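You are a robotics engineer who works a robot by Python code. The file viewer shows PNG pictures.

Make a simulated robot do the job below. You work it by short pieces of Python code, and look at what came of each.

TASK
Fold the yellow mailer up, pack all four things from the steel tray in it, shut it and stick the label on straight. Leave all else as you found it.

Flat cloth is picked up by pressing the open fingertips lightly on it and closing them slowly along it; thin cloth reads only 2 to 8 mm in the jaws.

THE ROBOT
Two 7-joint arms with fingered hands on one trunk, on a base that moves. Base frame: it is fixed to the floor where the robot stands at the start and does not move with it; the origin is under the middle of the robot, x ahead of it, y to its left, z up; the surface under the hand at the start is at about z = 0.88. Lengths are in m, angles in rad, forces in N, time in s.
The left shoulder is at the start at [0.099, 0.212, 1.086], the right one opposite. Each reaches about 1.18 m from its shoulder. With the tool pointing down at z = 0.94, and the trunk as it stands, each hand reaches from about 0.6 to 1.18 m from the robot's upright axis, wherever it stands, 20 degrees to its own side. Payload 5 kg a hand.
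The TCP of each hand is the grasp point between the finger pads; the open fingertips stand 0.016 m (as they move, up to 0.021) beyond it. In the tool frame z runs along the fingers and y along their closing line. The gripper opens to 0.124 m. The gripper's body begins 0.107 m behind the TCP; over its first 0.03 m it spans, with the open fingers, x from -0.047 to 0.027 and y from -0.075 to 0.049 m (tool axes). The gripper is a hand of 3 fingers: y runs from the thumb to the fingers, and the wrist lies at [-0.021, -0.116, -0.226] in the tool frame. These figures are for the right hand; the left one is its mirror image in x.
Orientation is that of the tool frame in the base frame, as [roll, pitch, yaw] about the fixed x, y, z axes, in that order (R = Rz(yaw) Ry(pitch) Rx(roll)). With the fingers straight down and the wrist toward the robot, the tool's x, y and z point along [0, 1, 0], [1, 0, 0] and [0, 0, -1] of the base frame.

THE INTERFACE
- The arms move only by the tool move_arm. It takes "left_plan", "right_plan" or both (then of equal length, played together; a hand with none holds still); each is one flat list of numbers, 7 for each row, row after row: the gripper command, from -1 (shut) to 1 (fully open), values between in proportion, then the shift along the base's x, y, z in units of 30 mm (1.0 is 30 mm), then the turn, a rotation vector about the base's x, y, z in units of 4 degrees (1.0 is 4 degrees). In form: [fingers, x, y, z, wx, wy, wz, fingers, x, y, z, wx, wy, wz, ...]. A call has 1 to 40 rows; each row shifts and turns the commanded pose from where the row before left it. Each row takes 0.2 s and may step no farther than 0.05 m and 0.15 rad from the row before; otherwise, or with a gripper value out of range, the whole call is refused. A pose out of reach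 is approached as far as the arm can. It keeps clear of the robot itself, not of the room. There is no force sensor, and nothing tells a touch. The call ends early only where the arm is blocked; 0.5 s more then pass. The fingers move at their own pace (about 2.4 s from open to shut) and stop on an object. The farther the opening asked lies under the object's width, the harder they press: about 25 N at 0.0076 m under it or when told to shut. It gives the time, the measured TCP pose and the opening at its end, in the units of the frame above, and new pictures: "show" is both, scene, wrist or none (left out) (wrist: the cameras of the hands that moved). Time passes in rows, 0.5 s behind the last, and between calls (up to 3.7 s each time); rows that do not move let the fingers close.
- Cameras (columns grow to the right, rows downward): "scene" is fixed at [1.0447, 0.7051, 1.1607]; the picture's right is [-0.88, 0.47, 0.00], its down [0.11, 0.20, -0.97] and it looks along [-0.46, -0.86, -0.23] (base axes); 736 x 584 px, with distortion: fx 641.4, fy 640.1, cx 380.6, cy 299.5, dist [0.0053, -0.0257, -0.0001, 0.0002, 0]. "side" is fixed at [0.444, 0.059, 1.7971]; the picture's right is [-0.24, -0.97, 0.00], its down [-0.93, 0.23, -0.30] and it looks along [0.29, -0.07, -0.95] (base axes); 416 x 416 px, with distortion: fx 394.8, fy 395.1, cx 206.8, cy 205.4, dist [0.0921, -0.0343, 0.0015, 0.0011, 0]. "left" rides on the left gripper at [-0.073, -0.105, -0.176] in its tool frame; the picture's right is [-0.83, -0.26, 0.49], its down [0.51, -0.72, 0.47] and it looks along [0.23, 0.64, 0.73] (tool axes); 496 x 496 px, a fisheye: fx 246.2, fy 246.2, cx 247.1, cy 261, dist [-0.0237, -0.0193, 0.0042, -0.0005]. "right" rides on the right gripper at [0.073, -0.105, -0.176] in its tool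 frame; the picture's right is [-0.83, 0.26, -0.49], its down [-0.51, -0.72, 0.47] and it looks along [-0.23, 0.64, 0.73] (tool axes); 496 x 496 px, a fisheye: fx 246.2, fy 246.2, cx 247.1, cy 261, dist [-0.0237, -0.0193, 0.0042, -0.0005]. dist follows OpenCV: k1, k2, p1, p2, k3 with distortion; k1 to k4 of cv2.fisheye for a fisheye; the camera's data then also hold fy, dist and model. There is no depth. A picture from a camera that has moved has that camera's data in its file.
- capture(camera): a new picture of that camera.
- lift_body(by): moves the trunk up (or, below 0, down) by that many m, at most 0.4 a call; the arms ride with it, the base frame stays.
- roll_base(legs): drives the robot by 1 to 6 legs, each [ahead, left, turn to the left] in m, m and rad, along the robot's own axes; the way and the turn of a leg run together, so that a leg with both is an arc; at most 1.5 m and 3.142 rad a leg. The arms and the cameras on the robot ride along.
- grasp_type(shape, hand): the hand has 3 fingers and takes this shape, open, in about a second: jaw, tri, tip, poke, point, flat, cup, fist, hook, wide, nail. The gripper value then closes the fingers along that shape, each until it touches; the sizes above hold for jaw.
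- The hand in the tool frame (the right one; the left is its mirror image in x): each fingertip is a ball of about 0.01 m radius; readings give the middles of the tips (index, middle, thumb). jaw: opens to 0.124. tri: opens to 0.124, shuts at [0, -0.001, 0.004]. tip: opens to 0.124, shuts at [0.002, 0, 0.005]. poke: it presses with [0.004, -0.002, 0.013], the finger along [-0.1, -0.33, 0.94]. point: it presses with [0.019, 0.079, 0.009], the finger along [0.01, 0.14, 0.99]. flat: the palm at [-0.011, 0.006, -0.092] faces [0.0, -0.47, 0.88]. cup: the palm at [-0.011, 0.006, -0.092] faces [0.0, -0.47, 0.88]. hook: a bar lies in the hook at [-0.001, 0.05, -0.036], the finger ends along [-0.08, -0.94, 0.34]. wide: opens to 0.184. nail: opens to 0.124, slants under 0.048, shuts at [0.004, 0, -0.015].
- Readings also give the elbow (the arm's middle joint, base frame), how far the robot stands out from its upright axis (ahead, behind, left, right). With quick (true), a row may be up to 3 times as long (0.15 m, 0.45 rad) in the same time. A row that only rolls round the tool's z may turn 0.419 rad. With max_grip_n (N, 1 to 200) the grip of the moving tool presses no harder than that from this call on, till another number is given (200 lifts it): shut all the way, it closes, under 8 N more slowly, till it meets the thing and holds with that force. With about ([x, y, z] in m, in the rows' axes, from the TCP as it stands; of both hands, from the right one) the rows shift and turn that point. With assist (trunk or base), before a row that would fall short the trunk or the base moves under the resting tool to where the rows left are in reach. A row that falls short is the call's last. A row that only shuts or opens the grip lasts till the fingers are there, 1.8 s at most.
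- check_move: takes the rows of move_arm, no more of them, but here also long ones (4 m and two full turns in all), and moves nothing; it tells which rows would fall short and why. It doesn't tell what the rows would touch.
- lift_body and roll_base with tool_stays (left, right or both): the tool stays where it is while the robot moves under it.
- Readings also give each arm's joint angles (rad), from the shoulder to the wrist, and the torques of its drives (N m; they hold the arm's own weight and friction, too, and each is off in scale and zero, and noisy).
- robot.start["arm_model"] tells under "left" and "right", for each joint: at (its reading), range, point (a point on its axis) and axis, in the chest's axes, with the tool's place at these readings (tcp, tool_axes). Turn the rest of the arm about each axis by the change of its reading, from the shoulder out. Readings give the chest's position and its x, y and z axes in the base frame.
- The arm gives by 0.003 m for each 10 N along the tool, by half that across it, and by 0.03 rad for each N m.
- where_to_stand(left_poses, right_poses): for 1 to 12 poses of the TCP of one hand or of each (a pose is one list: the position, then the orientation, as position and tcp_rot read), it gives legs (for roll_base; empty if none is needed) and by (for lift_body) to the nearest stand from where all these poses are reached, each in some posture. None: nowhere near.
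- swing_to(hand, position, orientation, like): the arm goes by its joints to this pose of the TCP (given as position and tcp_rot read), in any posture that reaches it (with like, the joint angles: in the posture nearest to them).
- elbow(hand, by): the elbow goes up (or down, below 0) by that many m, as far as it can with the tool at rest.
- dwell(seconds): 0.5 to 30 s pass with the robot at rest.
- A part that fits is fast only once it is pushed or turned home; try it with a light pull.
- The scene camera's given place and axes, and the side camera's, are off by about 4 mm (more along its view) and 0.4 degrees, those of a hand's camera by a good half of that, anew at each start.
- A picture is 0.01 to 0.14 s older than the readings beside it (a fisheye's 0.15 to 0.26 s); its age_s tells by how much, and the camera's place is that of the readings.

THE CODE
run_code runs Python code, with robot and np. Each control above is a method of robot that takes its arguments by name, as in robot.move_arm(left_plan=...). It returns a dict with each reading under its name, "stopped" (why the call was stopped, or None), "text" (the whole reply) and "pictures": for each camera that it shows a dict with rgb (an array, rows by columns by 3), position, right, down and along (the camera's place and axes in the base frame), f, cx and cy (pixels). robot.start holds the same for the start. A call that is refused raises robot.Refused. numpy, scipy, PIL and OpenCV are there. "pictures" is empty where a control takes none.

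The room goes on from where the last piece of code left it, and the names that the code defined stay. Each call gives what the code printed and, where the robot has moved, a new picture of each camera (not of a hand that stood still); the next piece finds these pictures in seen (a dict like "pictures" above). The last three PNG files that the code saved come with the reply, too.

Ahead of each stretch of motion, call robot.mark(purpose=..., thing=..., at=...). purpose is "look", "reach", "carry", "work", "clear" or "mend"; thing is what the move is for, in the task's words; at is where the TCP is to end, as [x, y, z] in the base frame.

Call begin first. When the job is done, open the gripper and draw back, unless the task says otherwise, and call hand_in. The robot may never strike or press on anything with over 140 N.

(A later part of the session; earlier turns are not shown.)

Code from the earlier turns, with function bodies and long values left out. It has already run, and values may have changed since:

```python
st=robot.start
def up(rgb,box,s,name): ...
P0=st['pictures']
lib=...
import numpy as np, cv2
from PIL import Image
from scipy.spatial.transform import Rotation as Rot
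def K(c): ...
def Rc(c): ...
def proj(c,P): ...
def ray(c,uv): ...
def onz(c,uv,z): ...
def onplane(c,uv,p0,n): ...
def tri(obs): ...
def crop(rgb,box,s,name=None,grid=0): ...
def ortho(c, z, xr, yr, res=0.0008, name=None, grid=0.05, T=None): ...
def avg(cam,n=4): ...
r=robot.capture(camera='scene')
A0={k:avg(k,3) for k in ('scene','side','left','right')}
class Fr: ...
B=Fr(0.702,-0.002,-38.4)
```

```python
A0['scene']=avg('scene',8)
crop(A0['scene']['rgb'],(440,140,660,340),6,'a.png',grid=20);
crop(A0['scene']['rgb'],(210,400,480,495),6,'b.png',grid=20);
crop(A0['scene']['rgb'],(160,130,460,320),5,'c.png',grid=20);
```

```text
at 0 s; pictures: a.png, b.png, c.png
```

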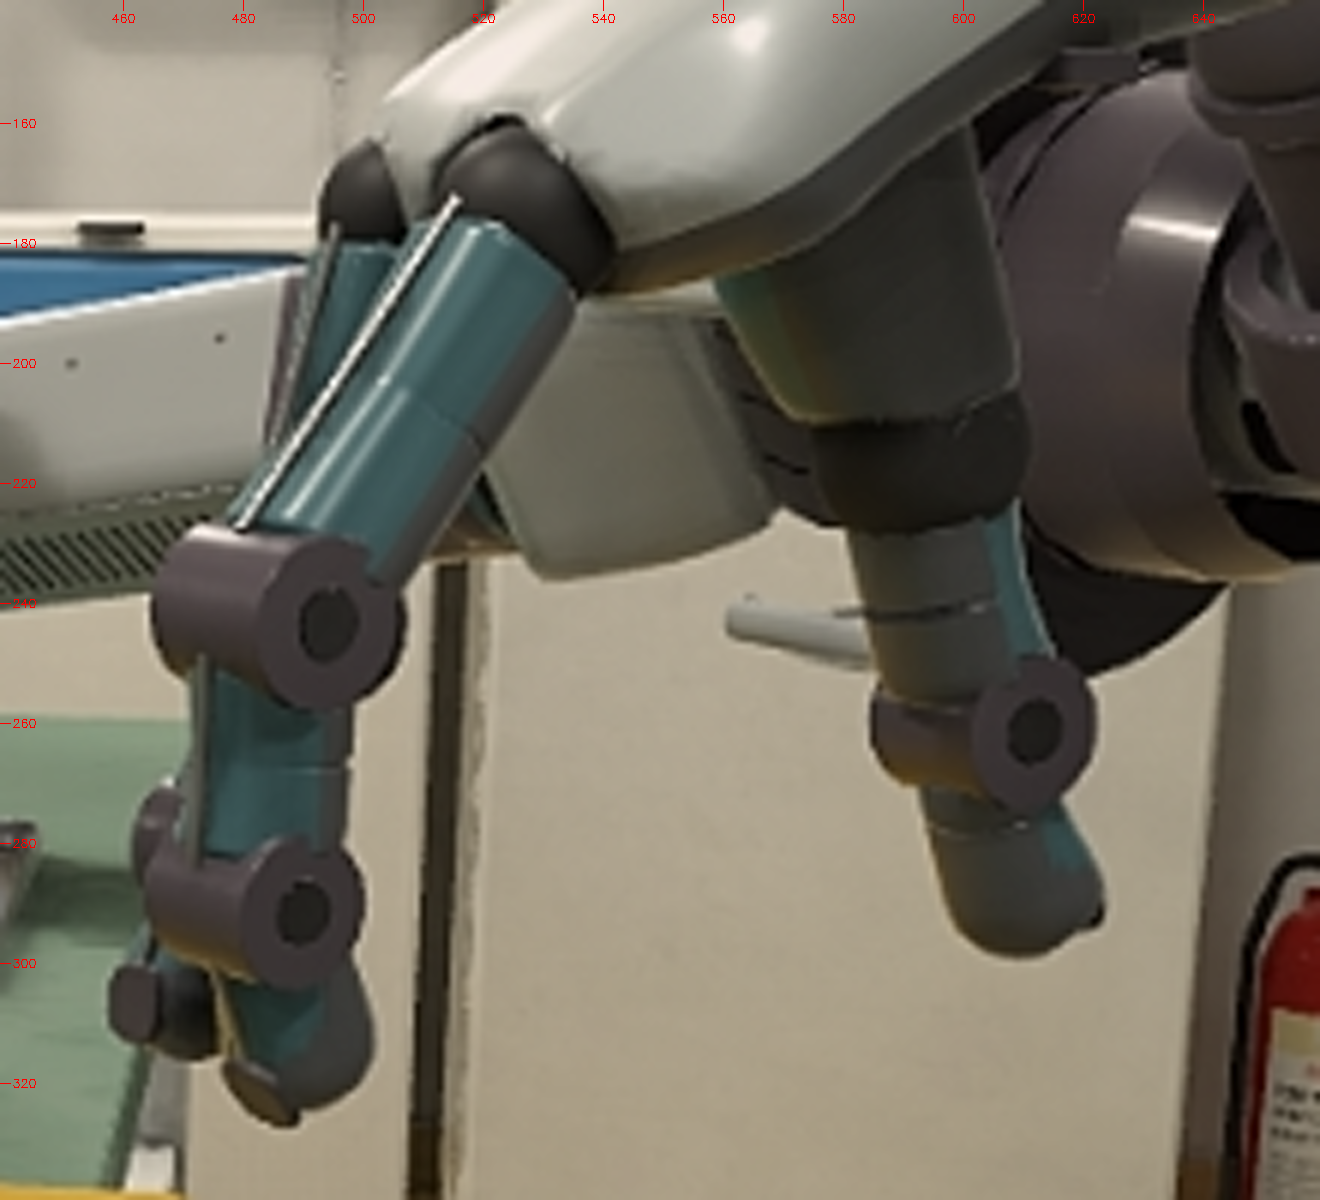

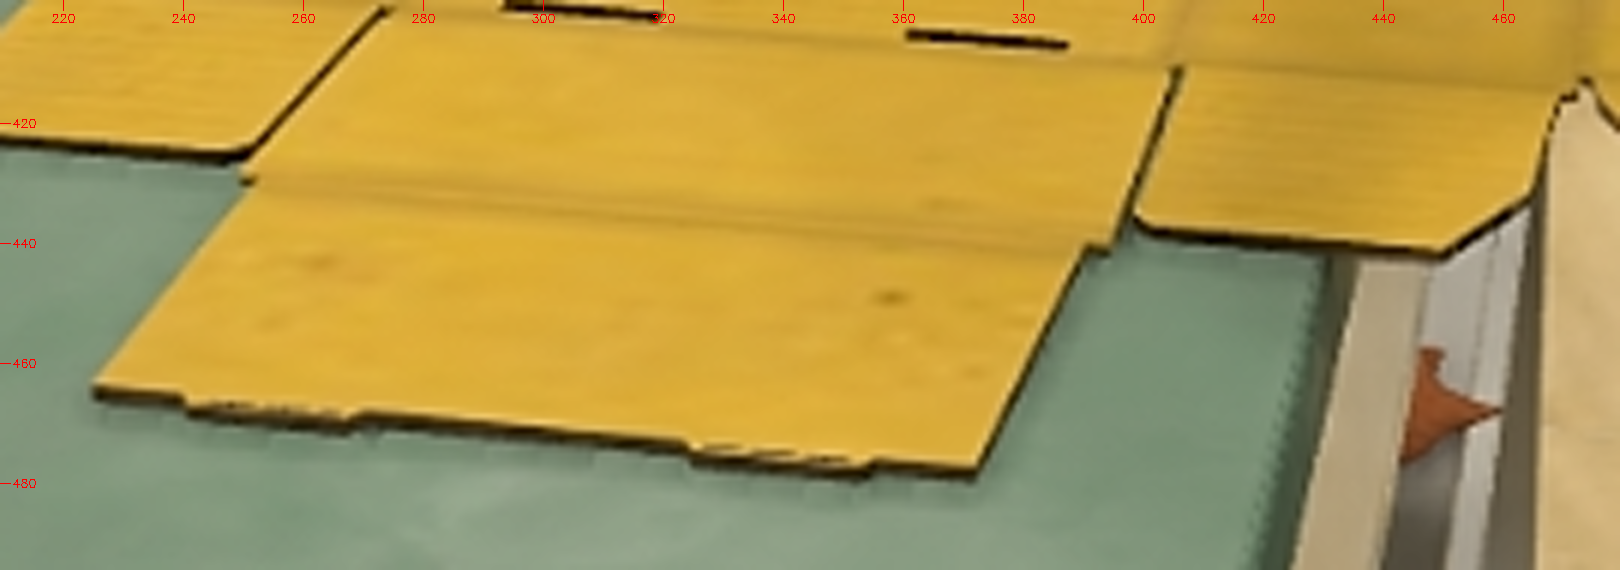

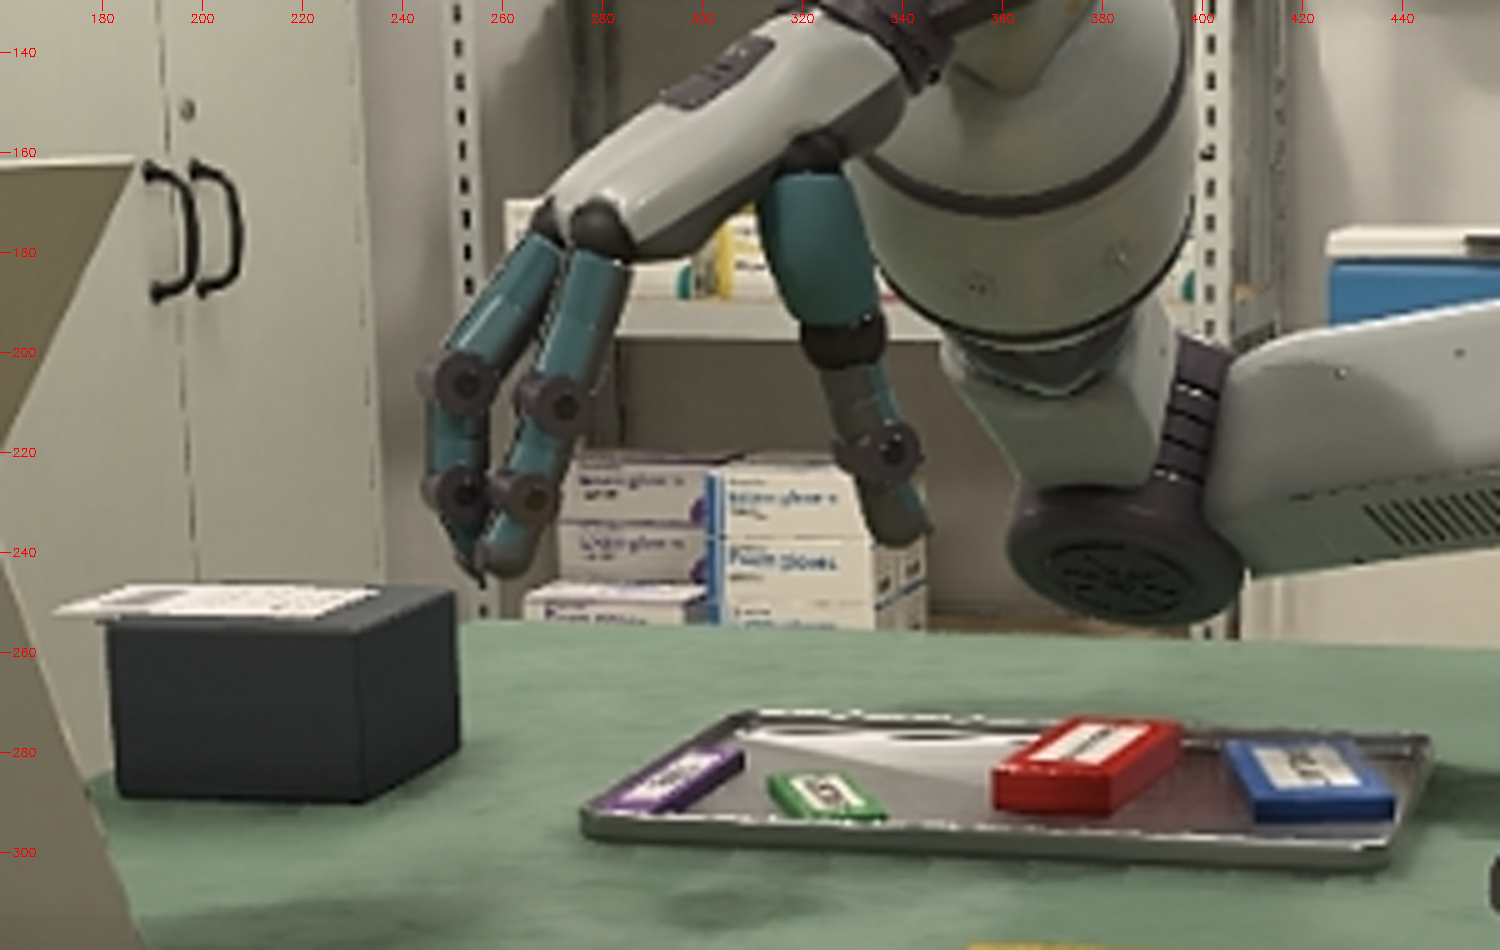

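```python
lib2=r'''
from scipy.optimize import least_squares
R0=np.array([[0,1,0],[1,0,0],[0,0,-1.]])
def ori(psi,beta=0,gam=0,F=None):
    F=F or B
    return Rot.from_euler('z',F.deg+psi,degrees=True).as_matrix()@Rot.from_euler('y',-beta,degrees=True).as_matrix()@Rot.from_euler('x',gam,degrees=True).as_matrix()@R0
def rpy(R): return Rot.from_matrix(R).as_euler('xyz')
def Rof(e): return Rot.from_euler('xyz',e).as_matrix()
def pose6(p,R): return [float(t) for t in list(p)+list(rpy(R))]
AM=robot.start['arm_model']
def rodr(a,t):
    Kx=np.array([[0,-a[2],a[1]],[a[2],0,-a[0]],[-a[1],a[0],0]]); return np.eye(3)+np.sin(t)*Kx+(1-np.cos(t))*Kx@Kx
def fk(h,q,chest):
    m=AM[h]; R=np.eye(3); t=np.zeros(3); pts=[]
    for i in range(7):
        a=np.array(m['axis'][i]); a=a/np.linalg.norm(a); p=np.array(m['point'][i]); pts.append(R@p+t)
        Ri=rodr(a,q[i]-m['at'][i]); t=t+R@(p-Ri@p); R=R@Ri
    cp,cR=chest
    return cp+cR@(R@np.array(m['tcp'])+t), cR@R@np.array(m['tool_axes']).T, [cp+cR@p for p in pts]
def ik(h,p,R,chest,q0,w=0.02):
    rg=np.array(AM[h]['range']); q0=np.clip(np.array(q0,float),rg[:,0]+.03,rg[:,1]-.03)
    def f(q):
        pp,RR,_=fk(h,q,chest)
        lim=np.maximum(0,0.35-np.minimum(q-rg[:,0],rg[:,1]-q))
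        return np.r_[(pp-p)*10,Rot.from_matrix(RR@R.T).as_rotvec()*3,w*(q-q0),0.1*lim]
    s=least_squares(f,q0,bounds=(rg[:,0],rg[:,1]),max_nfev=60)
    pp,RR,pts=fk(h,s.x,chest)
    return s.x,np.linalg.norm(pp-p),np.degrees(Rot.from_matrix(RR@R.T).magnitude()),np.minimum(s.x-rg[:,0],rg[:,1]-s.x).min(),pts
def chest_of(r): return np.array(r['chest position']),np.array(r['chest axes']).T
'''
open('lib2.py','w').write(lib2); exec(lib2)
ch=chest_of(st)
for h in('left','right'):
    p,R,pts=fk(h,st[h+'_joint angles'],ch); print(p,rpy(R),np.array(pts)[[1,3,5]])
Lp=[pose6(B([0,0.05,0.89]),ori(-70)),pose6(B([0,0.27,0.89]),ori(-90)),pose6(B([0.1,0.15,0.93]),ori(0)),pose6(B([-0.15,0.15,0.89]),ori(-60,30)),pose6(B([0,0.1,1.03]),ori(-90))]
Rp=[pose6(B([0,-0.05,0.89]),ori(70)),pose6(B([0,-0.27,0.89]),ori(90)),pose6(B([0.13,-0.05,0.89]),ori(0,-20)),pose6(B([-0.15,-0.15,0.89]),ori(60,30)),pose6(B([0,-0.1,1.03]),ori(90))]
r=robot.where_to_stand(left_poses=Lp,right_poses=Rp); print(r['text'])
print('robot in box frame',B.inv([0,0,0]))
# wide view of the table
ortho(A0['right'],0.88,(-0.3,0.8),(-1.1,0.5),0.0012,'a.png',T=B,grid=0.1);
ortho(A0['side'],0.88,(-0.6,0.8),(-0.8,0.7),0.0012,'b.png',T=B,grid=0.1);
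```

```text
[0.6742 0.3044 1.0446] [3.1407 0.0008 1.571 ] [[0.0991 0.2121 1.0866]
 [0.3879 0.5654 0.9384]
 [0.5582 0.3259 1.27  ]]
[ 0.6554 -0.3201  1.0231] [3.1404 0.0017 1.5715] [[ 0.0991 -0.2113  1.0866]
 [ 0.3194 -0.6266  0.9908]
 [ 0.5394 -0.3411  1.2485]]
legs: [[0.075, 0.0, 0.0], [0.0, 0.0, -0.524]]
by: 0.2
robot in box frame [-0.5514 -0.4345  0.    ]
at 0 s; pictures: scene, side, a.png, b.png
```

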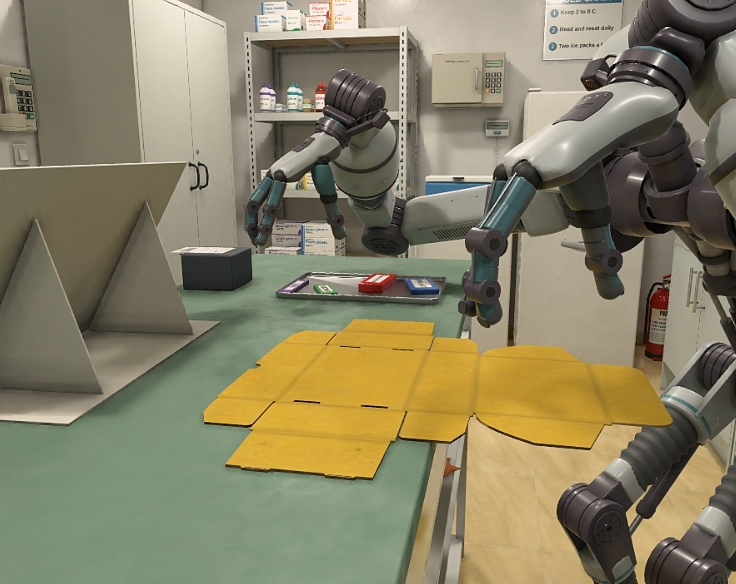

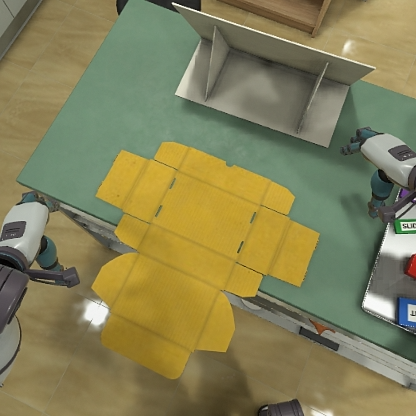

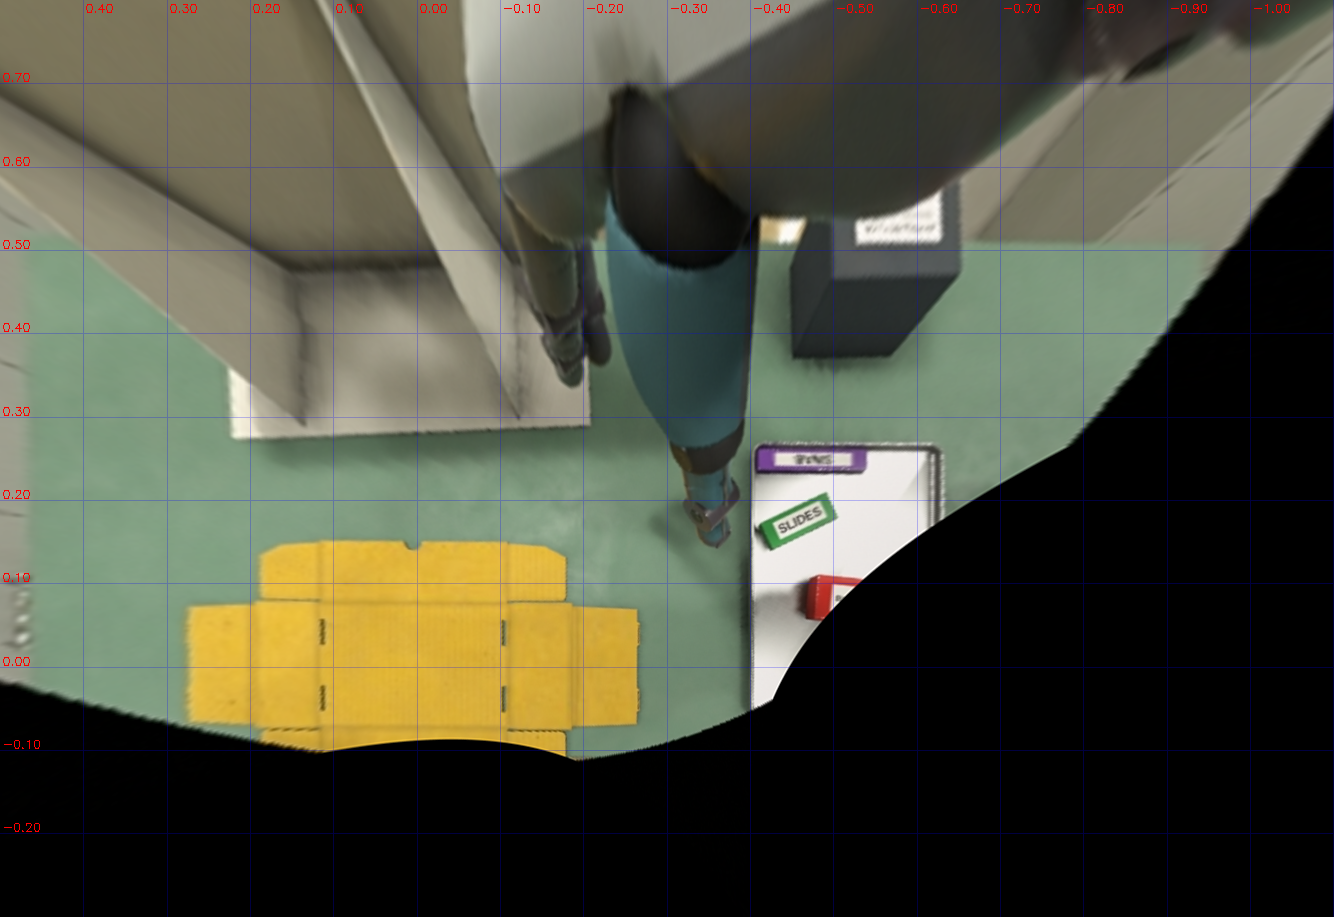

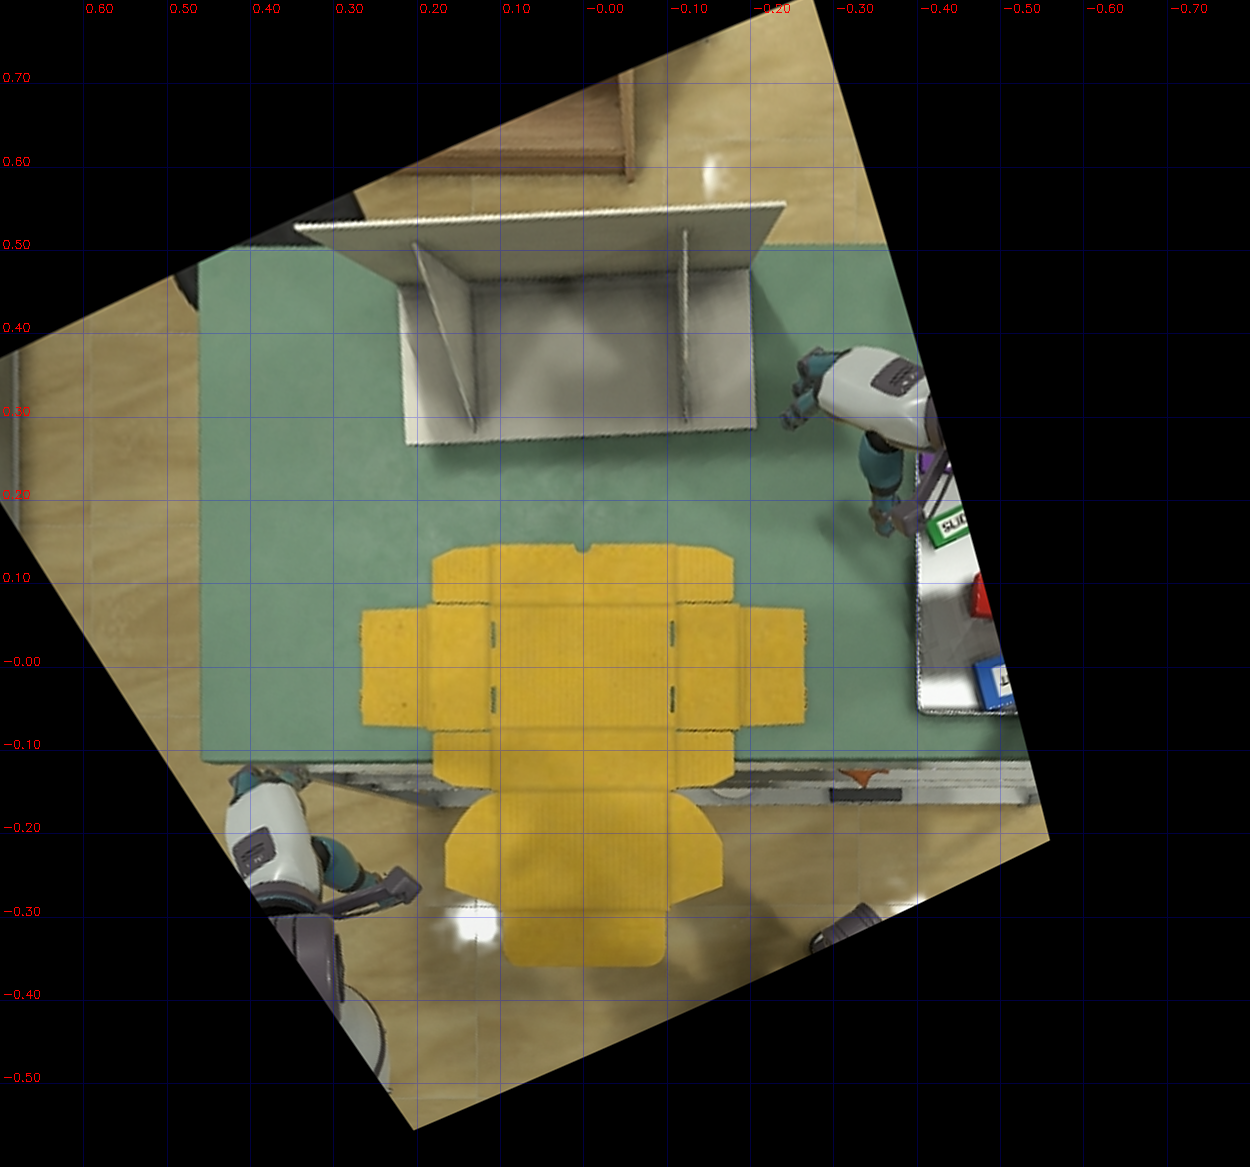

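```python
def chest_at(u,v,dz,bow,head=0):
    return B([u,v,1.0984+dz]), Rot.from_euler('z',B.deg+head,degrees=True).as_matrix()@Rot.from_euler('y',bow,degrees=True).as_matrix()
tests={'right':[([0,-0.05,0.89],(70,0)),([0,-0.27,0.89],(90,0)),([0.13,-0.05,0.89],(0,-20)),([0.03,-0.05,0.93],(0,0)),([-0.15,-0.15,0.89],(60,30)),([0,-0.1,1.03],(90,0)),([0,-0.1,0.93],(90,-25)),([0,-0.24,0.89],(-45,-20)),([0,-0.1,0.95],(130,0)),([-0.2,-0.1,0.88],(70,55))],
       'left':[([0,0.05,0.89],(-70,0)),([0,0.27,0.89],(-90,0)),([0.13,0.05,0.89],(0,-20)),([0.03,0.05,0.93],(0,0)),([-0.15,0.15,0.89],(-60,30)),([0,0.1,1.03],(-90,0)),([0,0.1,0.93],(-90,-25)),([0,0.24,0.89],(45,-20)),([0,0.1,0.95],(-130,0)),([-0.2,0.1,0.88],(-70,55))]}
for dz,bow in((0.1,24),(0.25,6)):
  for u in(-0.6,-0.7,-0.8):
    ch=chest_at(u,0,dz,bow)
    for h in('left','right'):
        out=[]
        for p,o in tests[h]:
            q,e,a,m,pts=ik(h,B(p),ori(*o),ch,st[h+'_joint angles'])
            out.append('%.2f'%m if e<0.003 and a<1 else ' X  ')
        print(dz,u,h[0],' '.join(out))
```

```text
0.1 -0.6 l 0.51 0.33 0.30 0.29 0.12 0.32 0.30 0.24 0.26 0.21
0.1 -0.6 r  X    X   0.33 0.32 0.10  X    X   0.27  X   0.21
0.1 -0.7 l 0.51 0.32 0.33 0.33 0.34 0.31 0.30 0.25 0.22 0.40
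0.1 -0.7 r  X    X   0.38 0.35 0.19  X    X   0.28  X   0.27
0.1 -0.8 l 0.52 0.31 0.47 0.44 0.58 0.30 0.30 0.27 0.16 0.63
0.1 -0.8 r  X    X   0.32 0.36 0.22  X    X   0.30  X   0.28
0.25 -0.6 l 0.65 0.47 0.43 0.44 0.32 0.41 0.36 0.31 0.30 0.48
0.25 -0.6 r 0.00  X   0.51 0.25 0.26  X    X   0.34  X   0.15
0.25 -0.7 l 0.76 0.42 0.54 0.55 0.52 0.37 0.37 0.32 0.28 0.67
0.25 -0.7 r  X    X   0.53 0.29 0.33  X    X   0.35  X   0.22
0.25 -0.8 l 0.73 0.40 0.41 0.68 0.76 0.36 0.39 0.35 0.23 0.88
0.25 -0.8 r  X    X   0.26 0.32 0.32  X    X   0.42  X   0.28
at 0 s; pictures: none, as the robot has not moved
```

```python
qR2=[1.66,1.086,-0.499,2.189,1.16,-1.77,0.786]
for dz,bow in((0.2,12),(0.27,3)):
  for u in(-0.62,-0.7,-0.78):
    ch=chest_at(u,0,dz,bow)
    for h,q0 in(('right',qR2),):
        out=[]
        for p,o in tests[h]:
            q,e,a,m,pts=ik(h,B(p),ori(*o),ch,q0)
            out.append('%.2f'%m if e<0.003 and a<1 else ' X  ')
        print(dz,u,h[0],' '.join(out))
ch=chest_at(-0.7,0,0.25,6)
for p,o in tests['right']:
    for q0 in (qR2,st['right_joint angles']):
        q,e,a,m,pts=ik('right',B(p),ori(*o),ch,q0); print(p,o,q.round(2),round(e,3),round(a,1),B.inv(pts[3]).round(2))
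```

```text
0.2 -0.62 r 0.66 0.54 0.45 0.43 0.28 0.47 0.38 0.31 0.31 0.42
0.2 -0.7 r 0.80 0.47 0.53 0.53 0.45 0.43 0.38 0.32 0.28 0.57
0.2 -0.78 r 0.77 0.43 0.55 0.63 0.63 0.40 0.39 0.34 0.24 0.74
0.27 -0.62 r 0.73 0.65 0.56 0.55 0.39 0.59 0.51 0.35 0.33 0.57
0.27 -0.7 r 0.92 0.56 0.64 0.64 0.55 0.53 0.50 0.38 0.31 0.71
0.27 -0.78 r 0.84 0.51 0.50 0.74 0.74 0.49 0.49 0.43 0.27 0.88
[0, -0.05, 0.89] (70, 0) [ 0.93  0.58 -0.95  1.57  1.26 -1.12 -0.51] 0.0 0.0 [-0.36 -0.45  1.08]
[0, -0.05, 0.89] (70, 0) [ 1.96  0.41 -2.57  1.7  -1.61  0.02 -3.  ] 0.016 7.2 [-0.24 -0.38  1.45]
[0, -0.27, 0.89] (90, 0) [ 0.84  0.7  -0.66  1.37  1.53 -1.47 -1.23] 0.0 0.0 [-0.4  -0.5   1.08]
[0, -0.27, 0.89] (90, 0) [ 1.81  0.7  -2.57  1.33 -2.86 -0.74 -2.25] 0.036 16.6 [-0.3  -0.5   1.37]
[0.13, -0.05, 0.89] (0, -20) [ 1.17  0.31 -1.08  1.12  0.81 -1.4   0.69] 0.0 0.0 [-0.26 -0.33  1.14]
[0.13, -0.05, 0.89] (0, -20) [ 1.17  0.31 -1.08  1.12 -2.33  1.4  -2.45] 0.0 0.0 [-0.26 -0.33  1.14]
[0.03, -0.05, 0.93] (0, 0) [ 1.02  0.55 -1.12  1.77  0.49 -1.4   1.05] 0.0 0.0 [-0.33 -0.44  1.1 ]
[0.03, -0.05, 0.93] (0, 0) [ 1.17  0.6  -1.32  1.77 -2.57  1.33 -1.97] 0.0 0.0 [-0.31 -0.45  1.15]
[-0.15, -0.15, 0.89] (60, 30) [ 0.16  0.82 -0.36  1.99  1.55 -0.69 -0.84] 0.0 0.0 [-0.63 -0.55  1.01]
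[-0.15, -0.15, 0.89] (60, 30) [ 1.33  1.16 -1.91  1.99 -2.53 -0.14 -2.66] 0.0 0.0 [-0.48 -0.64  1.26]
[0, -0.1, 1.03] (90, 0) [ 1.04  0.57 -0.76  1.55  1.49 -1.51 -0.84] 0.0 0.0 [-0.33 -0.45  1.12]
[0, -0.1, 1.03] (90, 0) [ 2.19  0.54 -2.57  1.93 -1.86  0.07 -3.  ] 0.052 21.6 [-0.3  -0.44  1.53]
[0, -0.1, 0.93] (90, -25) [ 1.15  0.51 -1.11  1.48  1.24 -1.55 -0.72] 0.0 0.0 [-0.3  -0.42  1.14]
[0, -0.1, 0.93] (90, -25) [ 2.07  0.32 -2.57  1.81 -1.8   0.42 -3.  ] 0.044 18.8 [-0.24 -0.34  1.5 ]
[0, -0.24, 0.89] (-45, -20) [ 0.95  0.73 -0.97  1.66  0.76 -1.66  1.5 ] 0.0 0.0 [-0.38 -0.51  1.11]
[0, -0.24, 0.89] (-45, -20) [ 0.95  0.73 -0.97  1.66 -2.38  1.66 -1.64] 0.0 0.0 [-0.38 -0.51  1.11]
[0, -0.1, 0.95] (130, 0) [ 1.16  0.47 -1.02  1.24  1.7  -1.71 -1.57] 0.0 0.0 [-0.29 -0.4   1.15]
[0, -0.1, 0.95] (130, 0) [ 1.85  0.35 -2.57  1.17 -2.86 -1.13 -2.4 ] 0.045 24.8 [-0.23 -0.36  1.4 ]
[-0.2, -0.1, 0.88] (70, 55) [ 0.73  1.09 -1.4   1.85  0.33  0.62  0.51] 0.0 0.0 [-0.53 -0.62  1.14]
[-0.2, -0.1, 0.88] (70, 55) [ 0.91  1.09 -1.62  1.85 -2.64 -0.66 -2.76] 0.0 0.0 [-0.5  -0.62  1.17]
at 0 s; pictures: none, as the robot has not moved
```

```python
ortho(A0['left'],0.0,(-1.6,1.0),(-0.6,2.2),0.003,'a.png',T=B,grid=0.2);
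ortho(A0['scene'],0.0,(-1.6,1.0),(-3.0,0.2),0.003,'b.png',T=B,grid=0.2);
crop(A0['left']['rgb'],(0,0,496,496),2.5,'c.png');
```

```text
at 0 s; pictures: a.png, b.png, c.png
```

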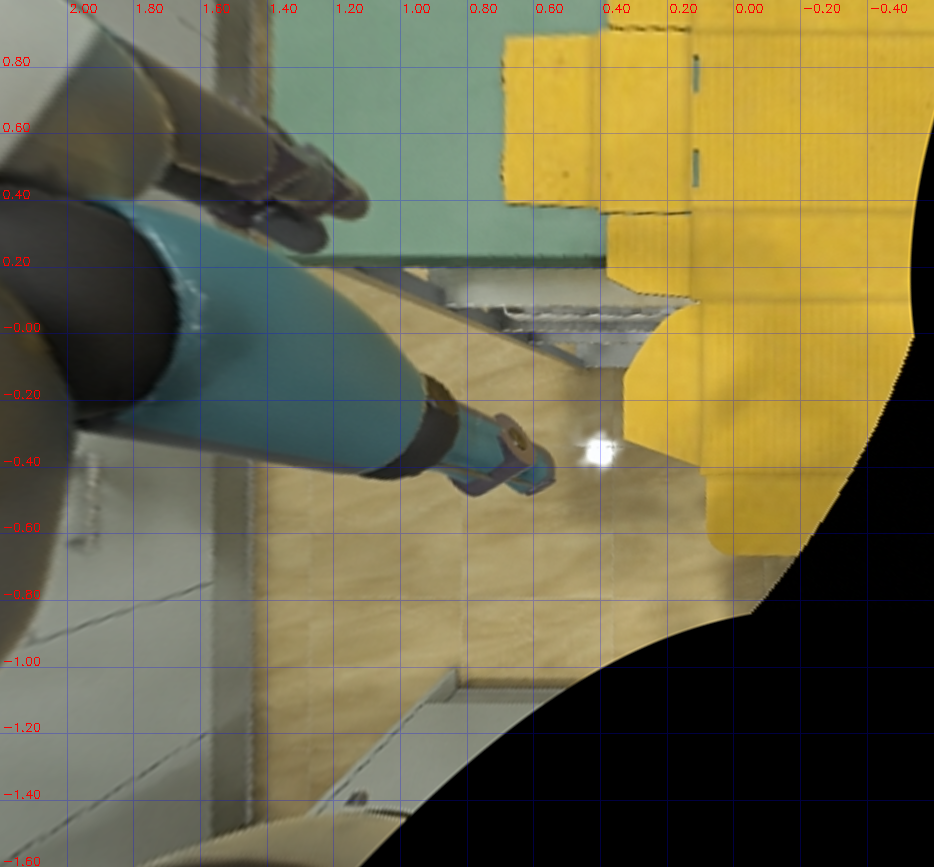

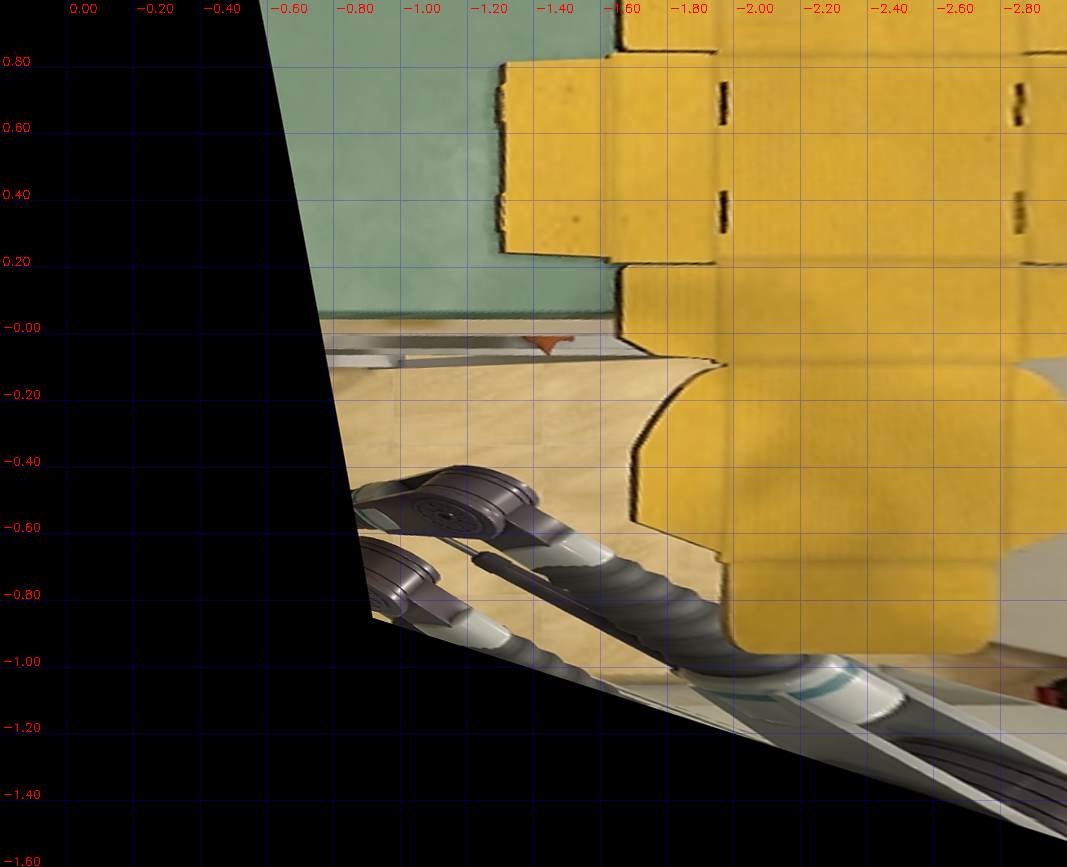

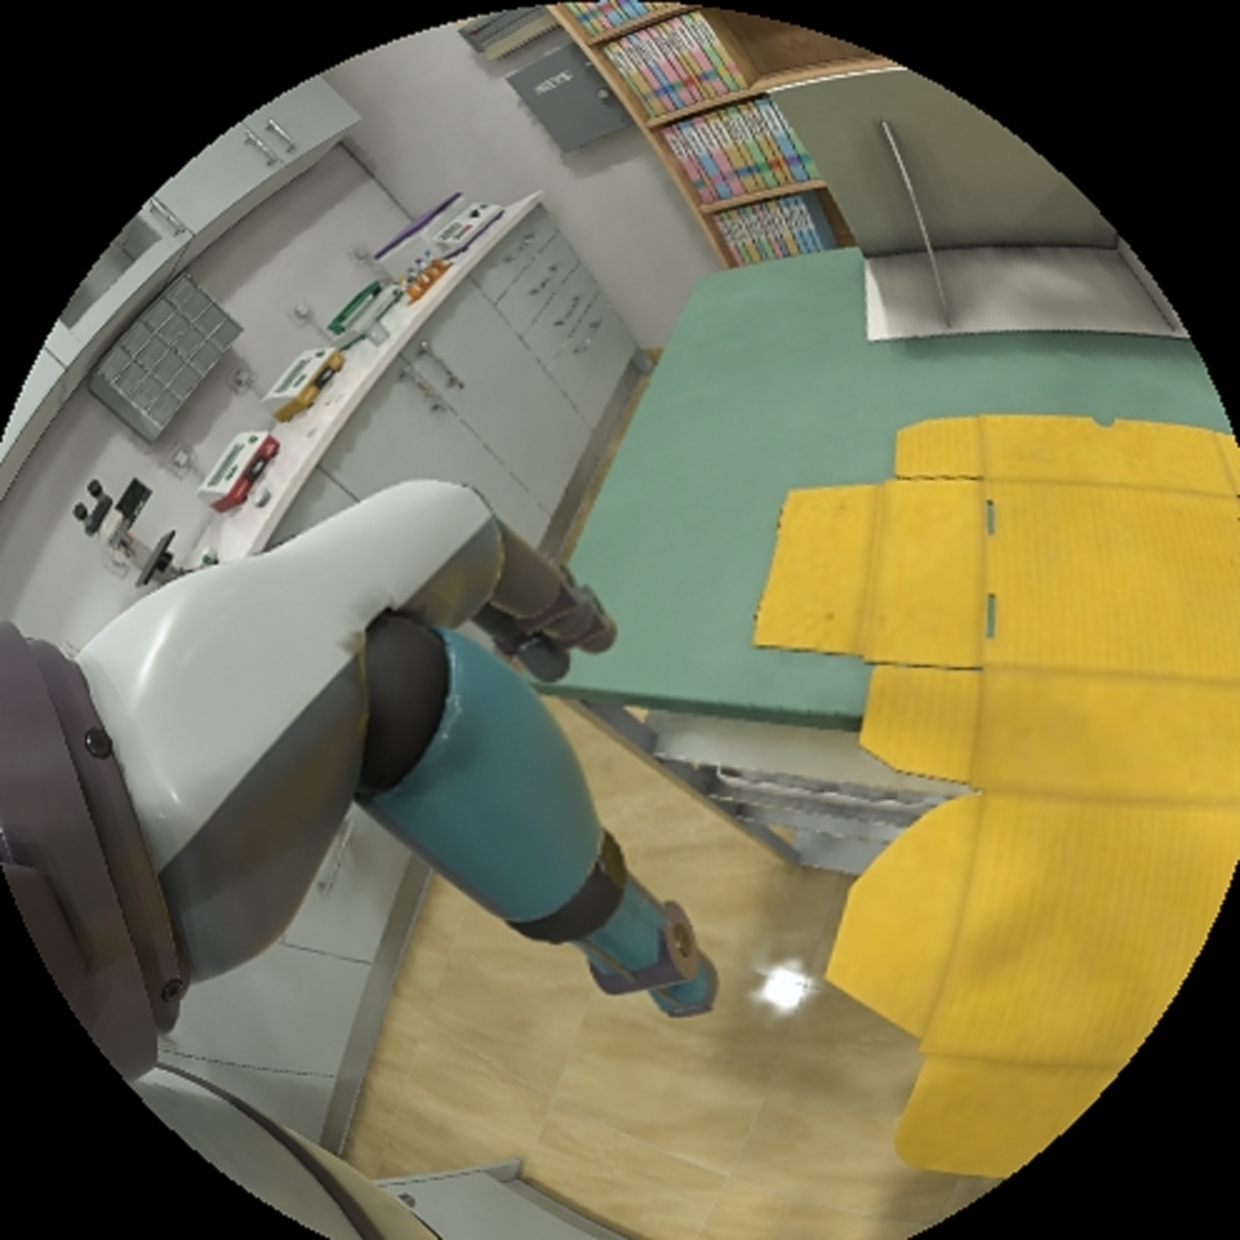

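```python
robot.mark(purpose='reach',thing='yellow mailer',at=[float(t) for t in B([0.13,-0.04,0.95])])
S=robot.lift_body(by=0.25); print(S['text'])
A1={k:avg(k,3) for k in ('scene','side','left','right')}
crop(A1['right']['rgb'],(0,0,496,496),2.5,'a.png');
```

```text
time_s: 3.7
left_position: [0.6757, 0.3037, 1.2925]
left_tcp_rot: [-3.136, 0.005, 1.57]
left_grip_width: 0.1236
left_shape: jaw
left_fingertips: [[-0.0094, 0.0704, 0.004], [0.0154, 0.0711, 0.0046], [0.0006, -0.0715, 0.002]]
left_joint angles: [1.321, 0.812, -0.421, 1.981, 0.96, -1.913, 0.621]
left_joint torques: [34.01, 12.03, 13.25, 4.1, -0.82, 1.39, 0.29]
left_elbow: [0.345, 0.5495, 1.1995]
right_position: [0.6572, -0.3205, 1.2714]
right_tcp_rot: [-3.137, -0.003, 1.57]
right_grip_width: 0.1237
right_shape: jaw
right_fingertips: [[0.0092, 0.0711, 0.0035], [-0.0162, 0.0714, 0.0043], [0.0001, -0.0723, 0.0022]]
right_joint angles: [1.482, 1.08, -0.757, 2.037, -1.99, 1.642, -2.382]
right_joint torques: [34.07, 9.69, 18.07, -0.03, -0.88, -1.64, -0.08]
right_elbow: [0.2739, -0.6207, 1.2773]
trunk travel left (down, up): [-0.525, 0.038]
robot x, y, heading: [0.0007, 0.0003, 0.001]
stands out: [0.771, 0.26, 0.646, 0.717]
chest position: [0.0182, -0.001, 1.3464]
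chest axes: [[0.9634, 0.0, -0.2679], [0.0, 1.0, -0.0001], [0.2679, 0.0001, 0.9634]]
at 4 s; pictures: scene, right, left, side, a.png
```

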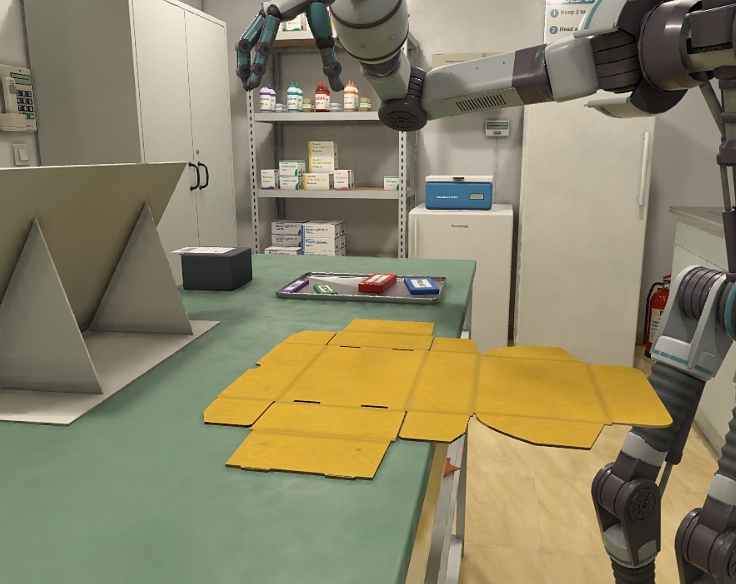

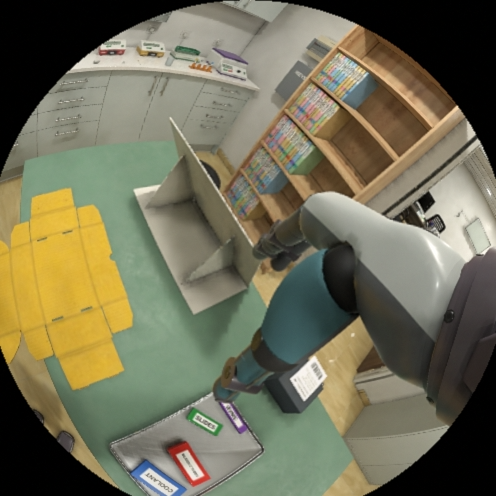

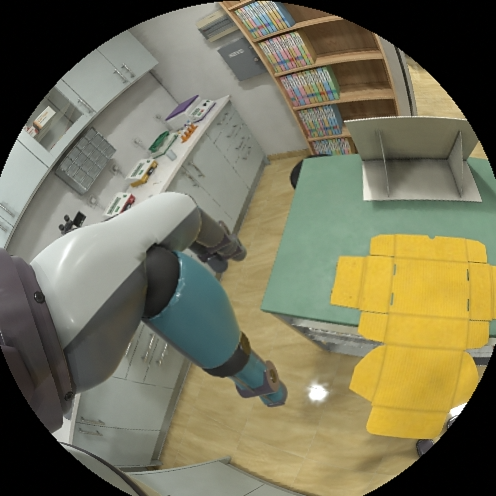

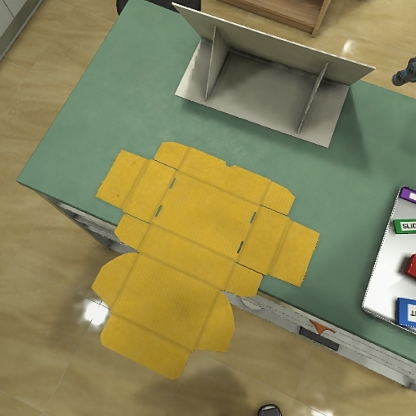

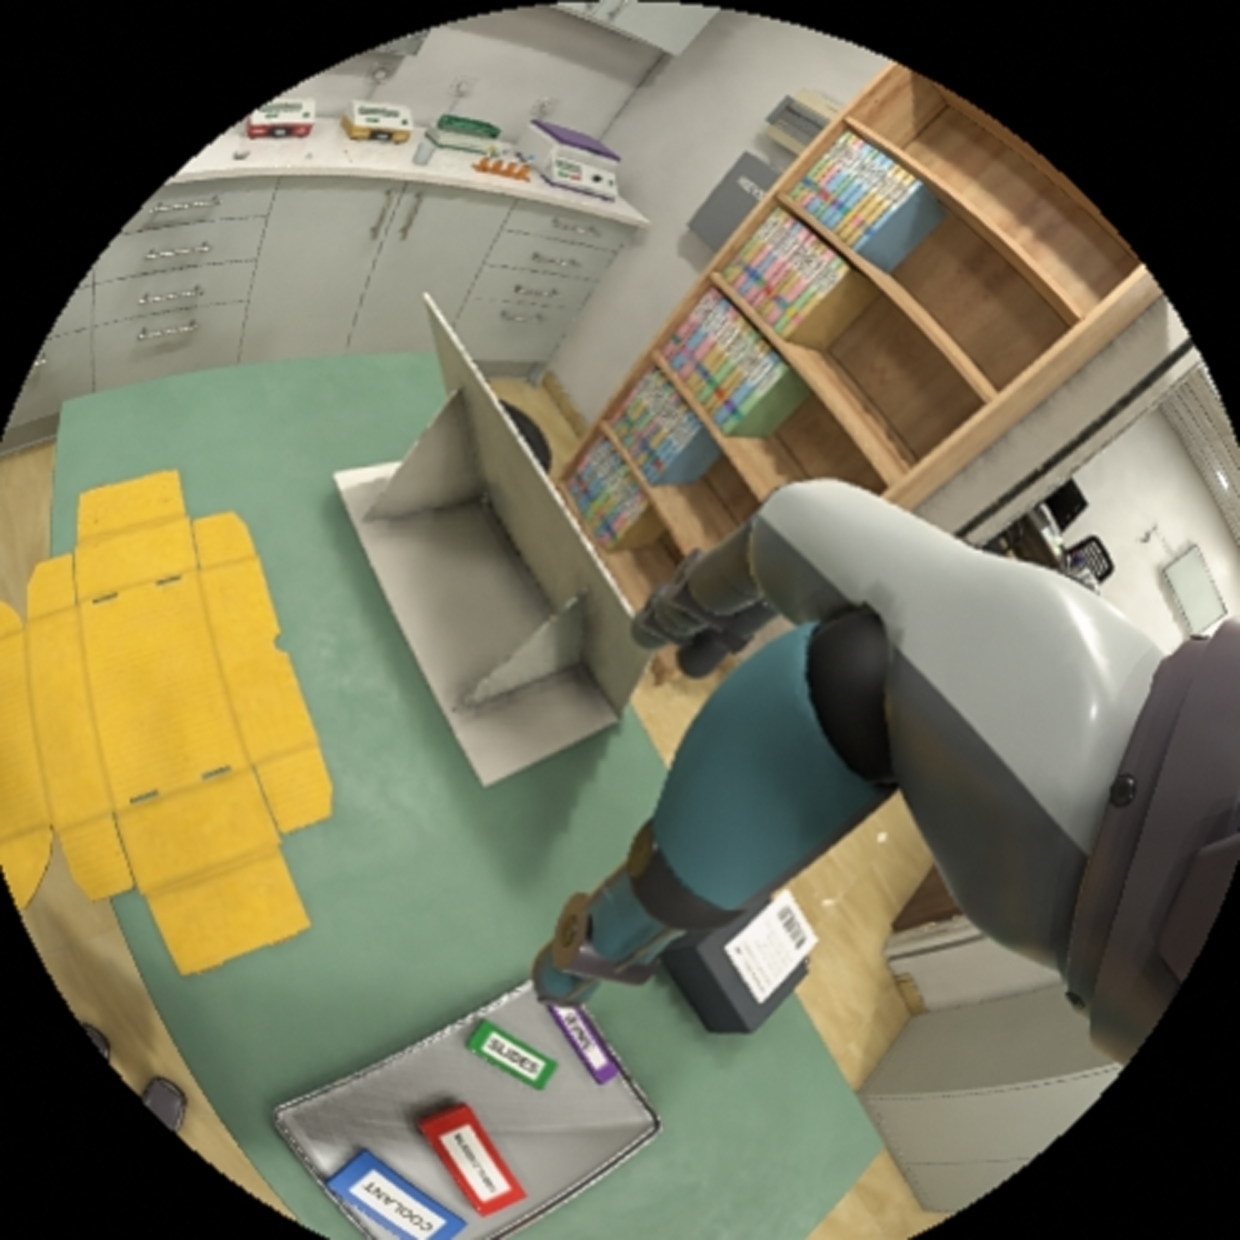

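```python
def leg_to(S,xy,head):
    x,y,h=S['robot x, y, heading']; d=Rot.from_euler('z',-h).apply([xy[0]-x,xy[1]-y,0])[:2]; th=head-h
    if abs(th)<1e-3: return [float(d[0]),float(d[1]),float(th)]
    V=np.array([[np.sin(th),-(1-np.cos(th))],[1-np.cos(th),np.sin(th)]])/th
    a=np.linalg.solve(V,d); return [float(a[0]),float(a[1]),float(th)]
lg=leg_to(S,B([-0.65,0,0])[:2],np.radians(B.deg)); print(lg)
S=robot.roll_base(legs=[lg]); print(S['text'])
print(B.inv(list(S['robot x, y, heading'][:2])+[0]),B.inv(S['left_position']),B.inv(S['right_position']))
A2={k:avg(k,3) for k in ('scene','side','left','right')}
ortho(A2['left'],0.882,(-0.40,0.18),(-0.29,0.29),0.0005,'a.png',T=B);
ortho(A2['right'],0.882,(-0.40,0.18),(-0.29,0.29),0.0005,'b.png',T=B);
```

```text
[0.0503641121008839, 0.4506119715147606, -0.6712064327658225]
time_s: 8.2
left_position: [0.907, 0.2275, 1.2942]
left_tcp_rot: [-3.14, 0.002, 0.911]
left_grip_width: 0.1236
left_shape: jaw
left_fingertips: [[-0.0094, 0.0704, 0.004], [0.0154, 0.0711, 0.0046], [0.0006, -0.0715, 0.002]]
left_joint angles: [1.321, 0.81, -0.421, 1.983, 0.958, -1.913, 0.623]
left_joint torques: [33.38, 13.21, 14.08, 3.68, -0.94, 1.55, 0.2]
left_elbow: [0.8019, 0.6202, 1.1989]
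right_position: [0.5092, -0.2535, 1.2729]
right_tcp_rot: [-3.14, -0.004, 0.912]
right_grip_width: 0.1237
right_shape: jaw
right_fingertips: [[0.0092, 0.0711, 0.0035], [-0.0162, 0.0714, 0.0043], [0.0001, -0.0723, 0.0022]]
right_joint angles: [1.482, 1.08, -0.756, 2.037, -1.99, 1.642, -2.382]
right_joint torques: [34.05, 9.56, 18.2, 1.37, -0.91, -1.77, 0.01]
right_elbow: [0.0228, -0.2593, 1.2773]
trunk travel left (down, up): [-0.524, 0.039]
robot x, y, heading: [0.1883, 0.3986, -0.661]
stands out: [0.769, 0.26, 0.645, 0.717]
chest position: [0.2016, 0.3901, 1.3456]
chest axes: [[0.7619, -0.5905, -0.2661], [0.6127, 0.7903, 0.0004], [0.2101, -0.1633, 0.964]]
[-0.6514 -0.0051  0.    ] [0.0181 0.3072 1.2942] [ 0.0051 -0.3169  1.2729]
at 8 s; pictures: scene, right, left, side, a.png, b.png
```

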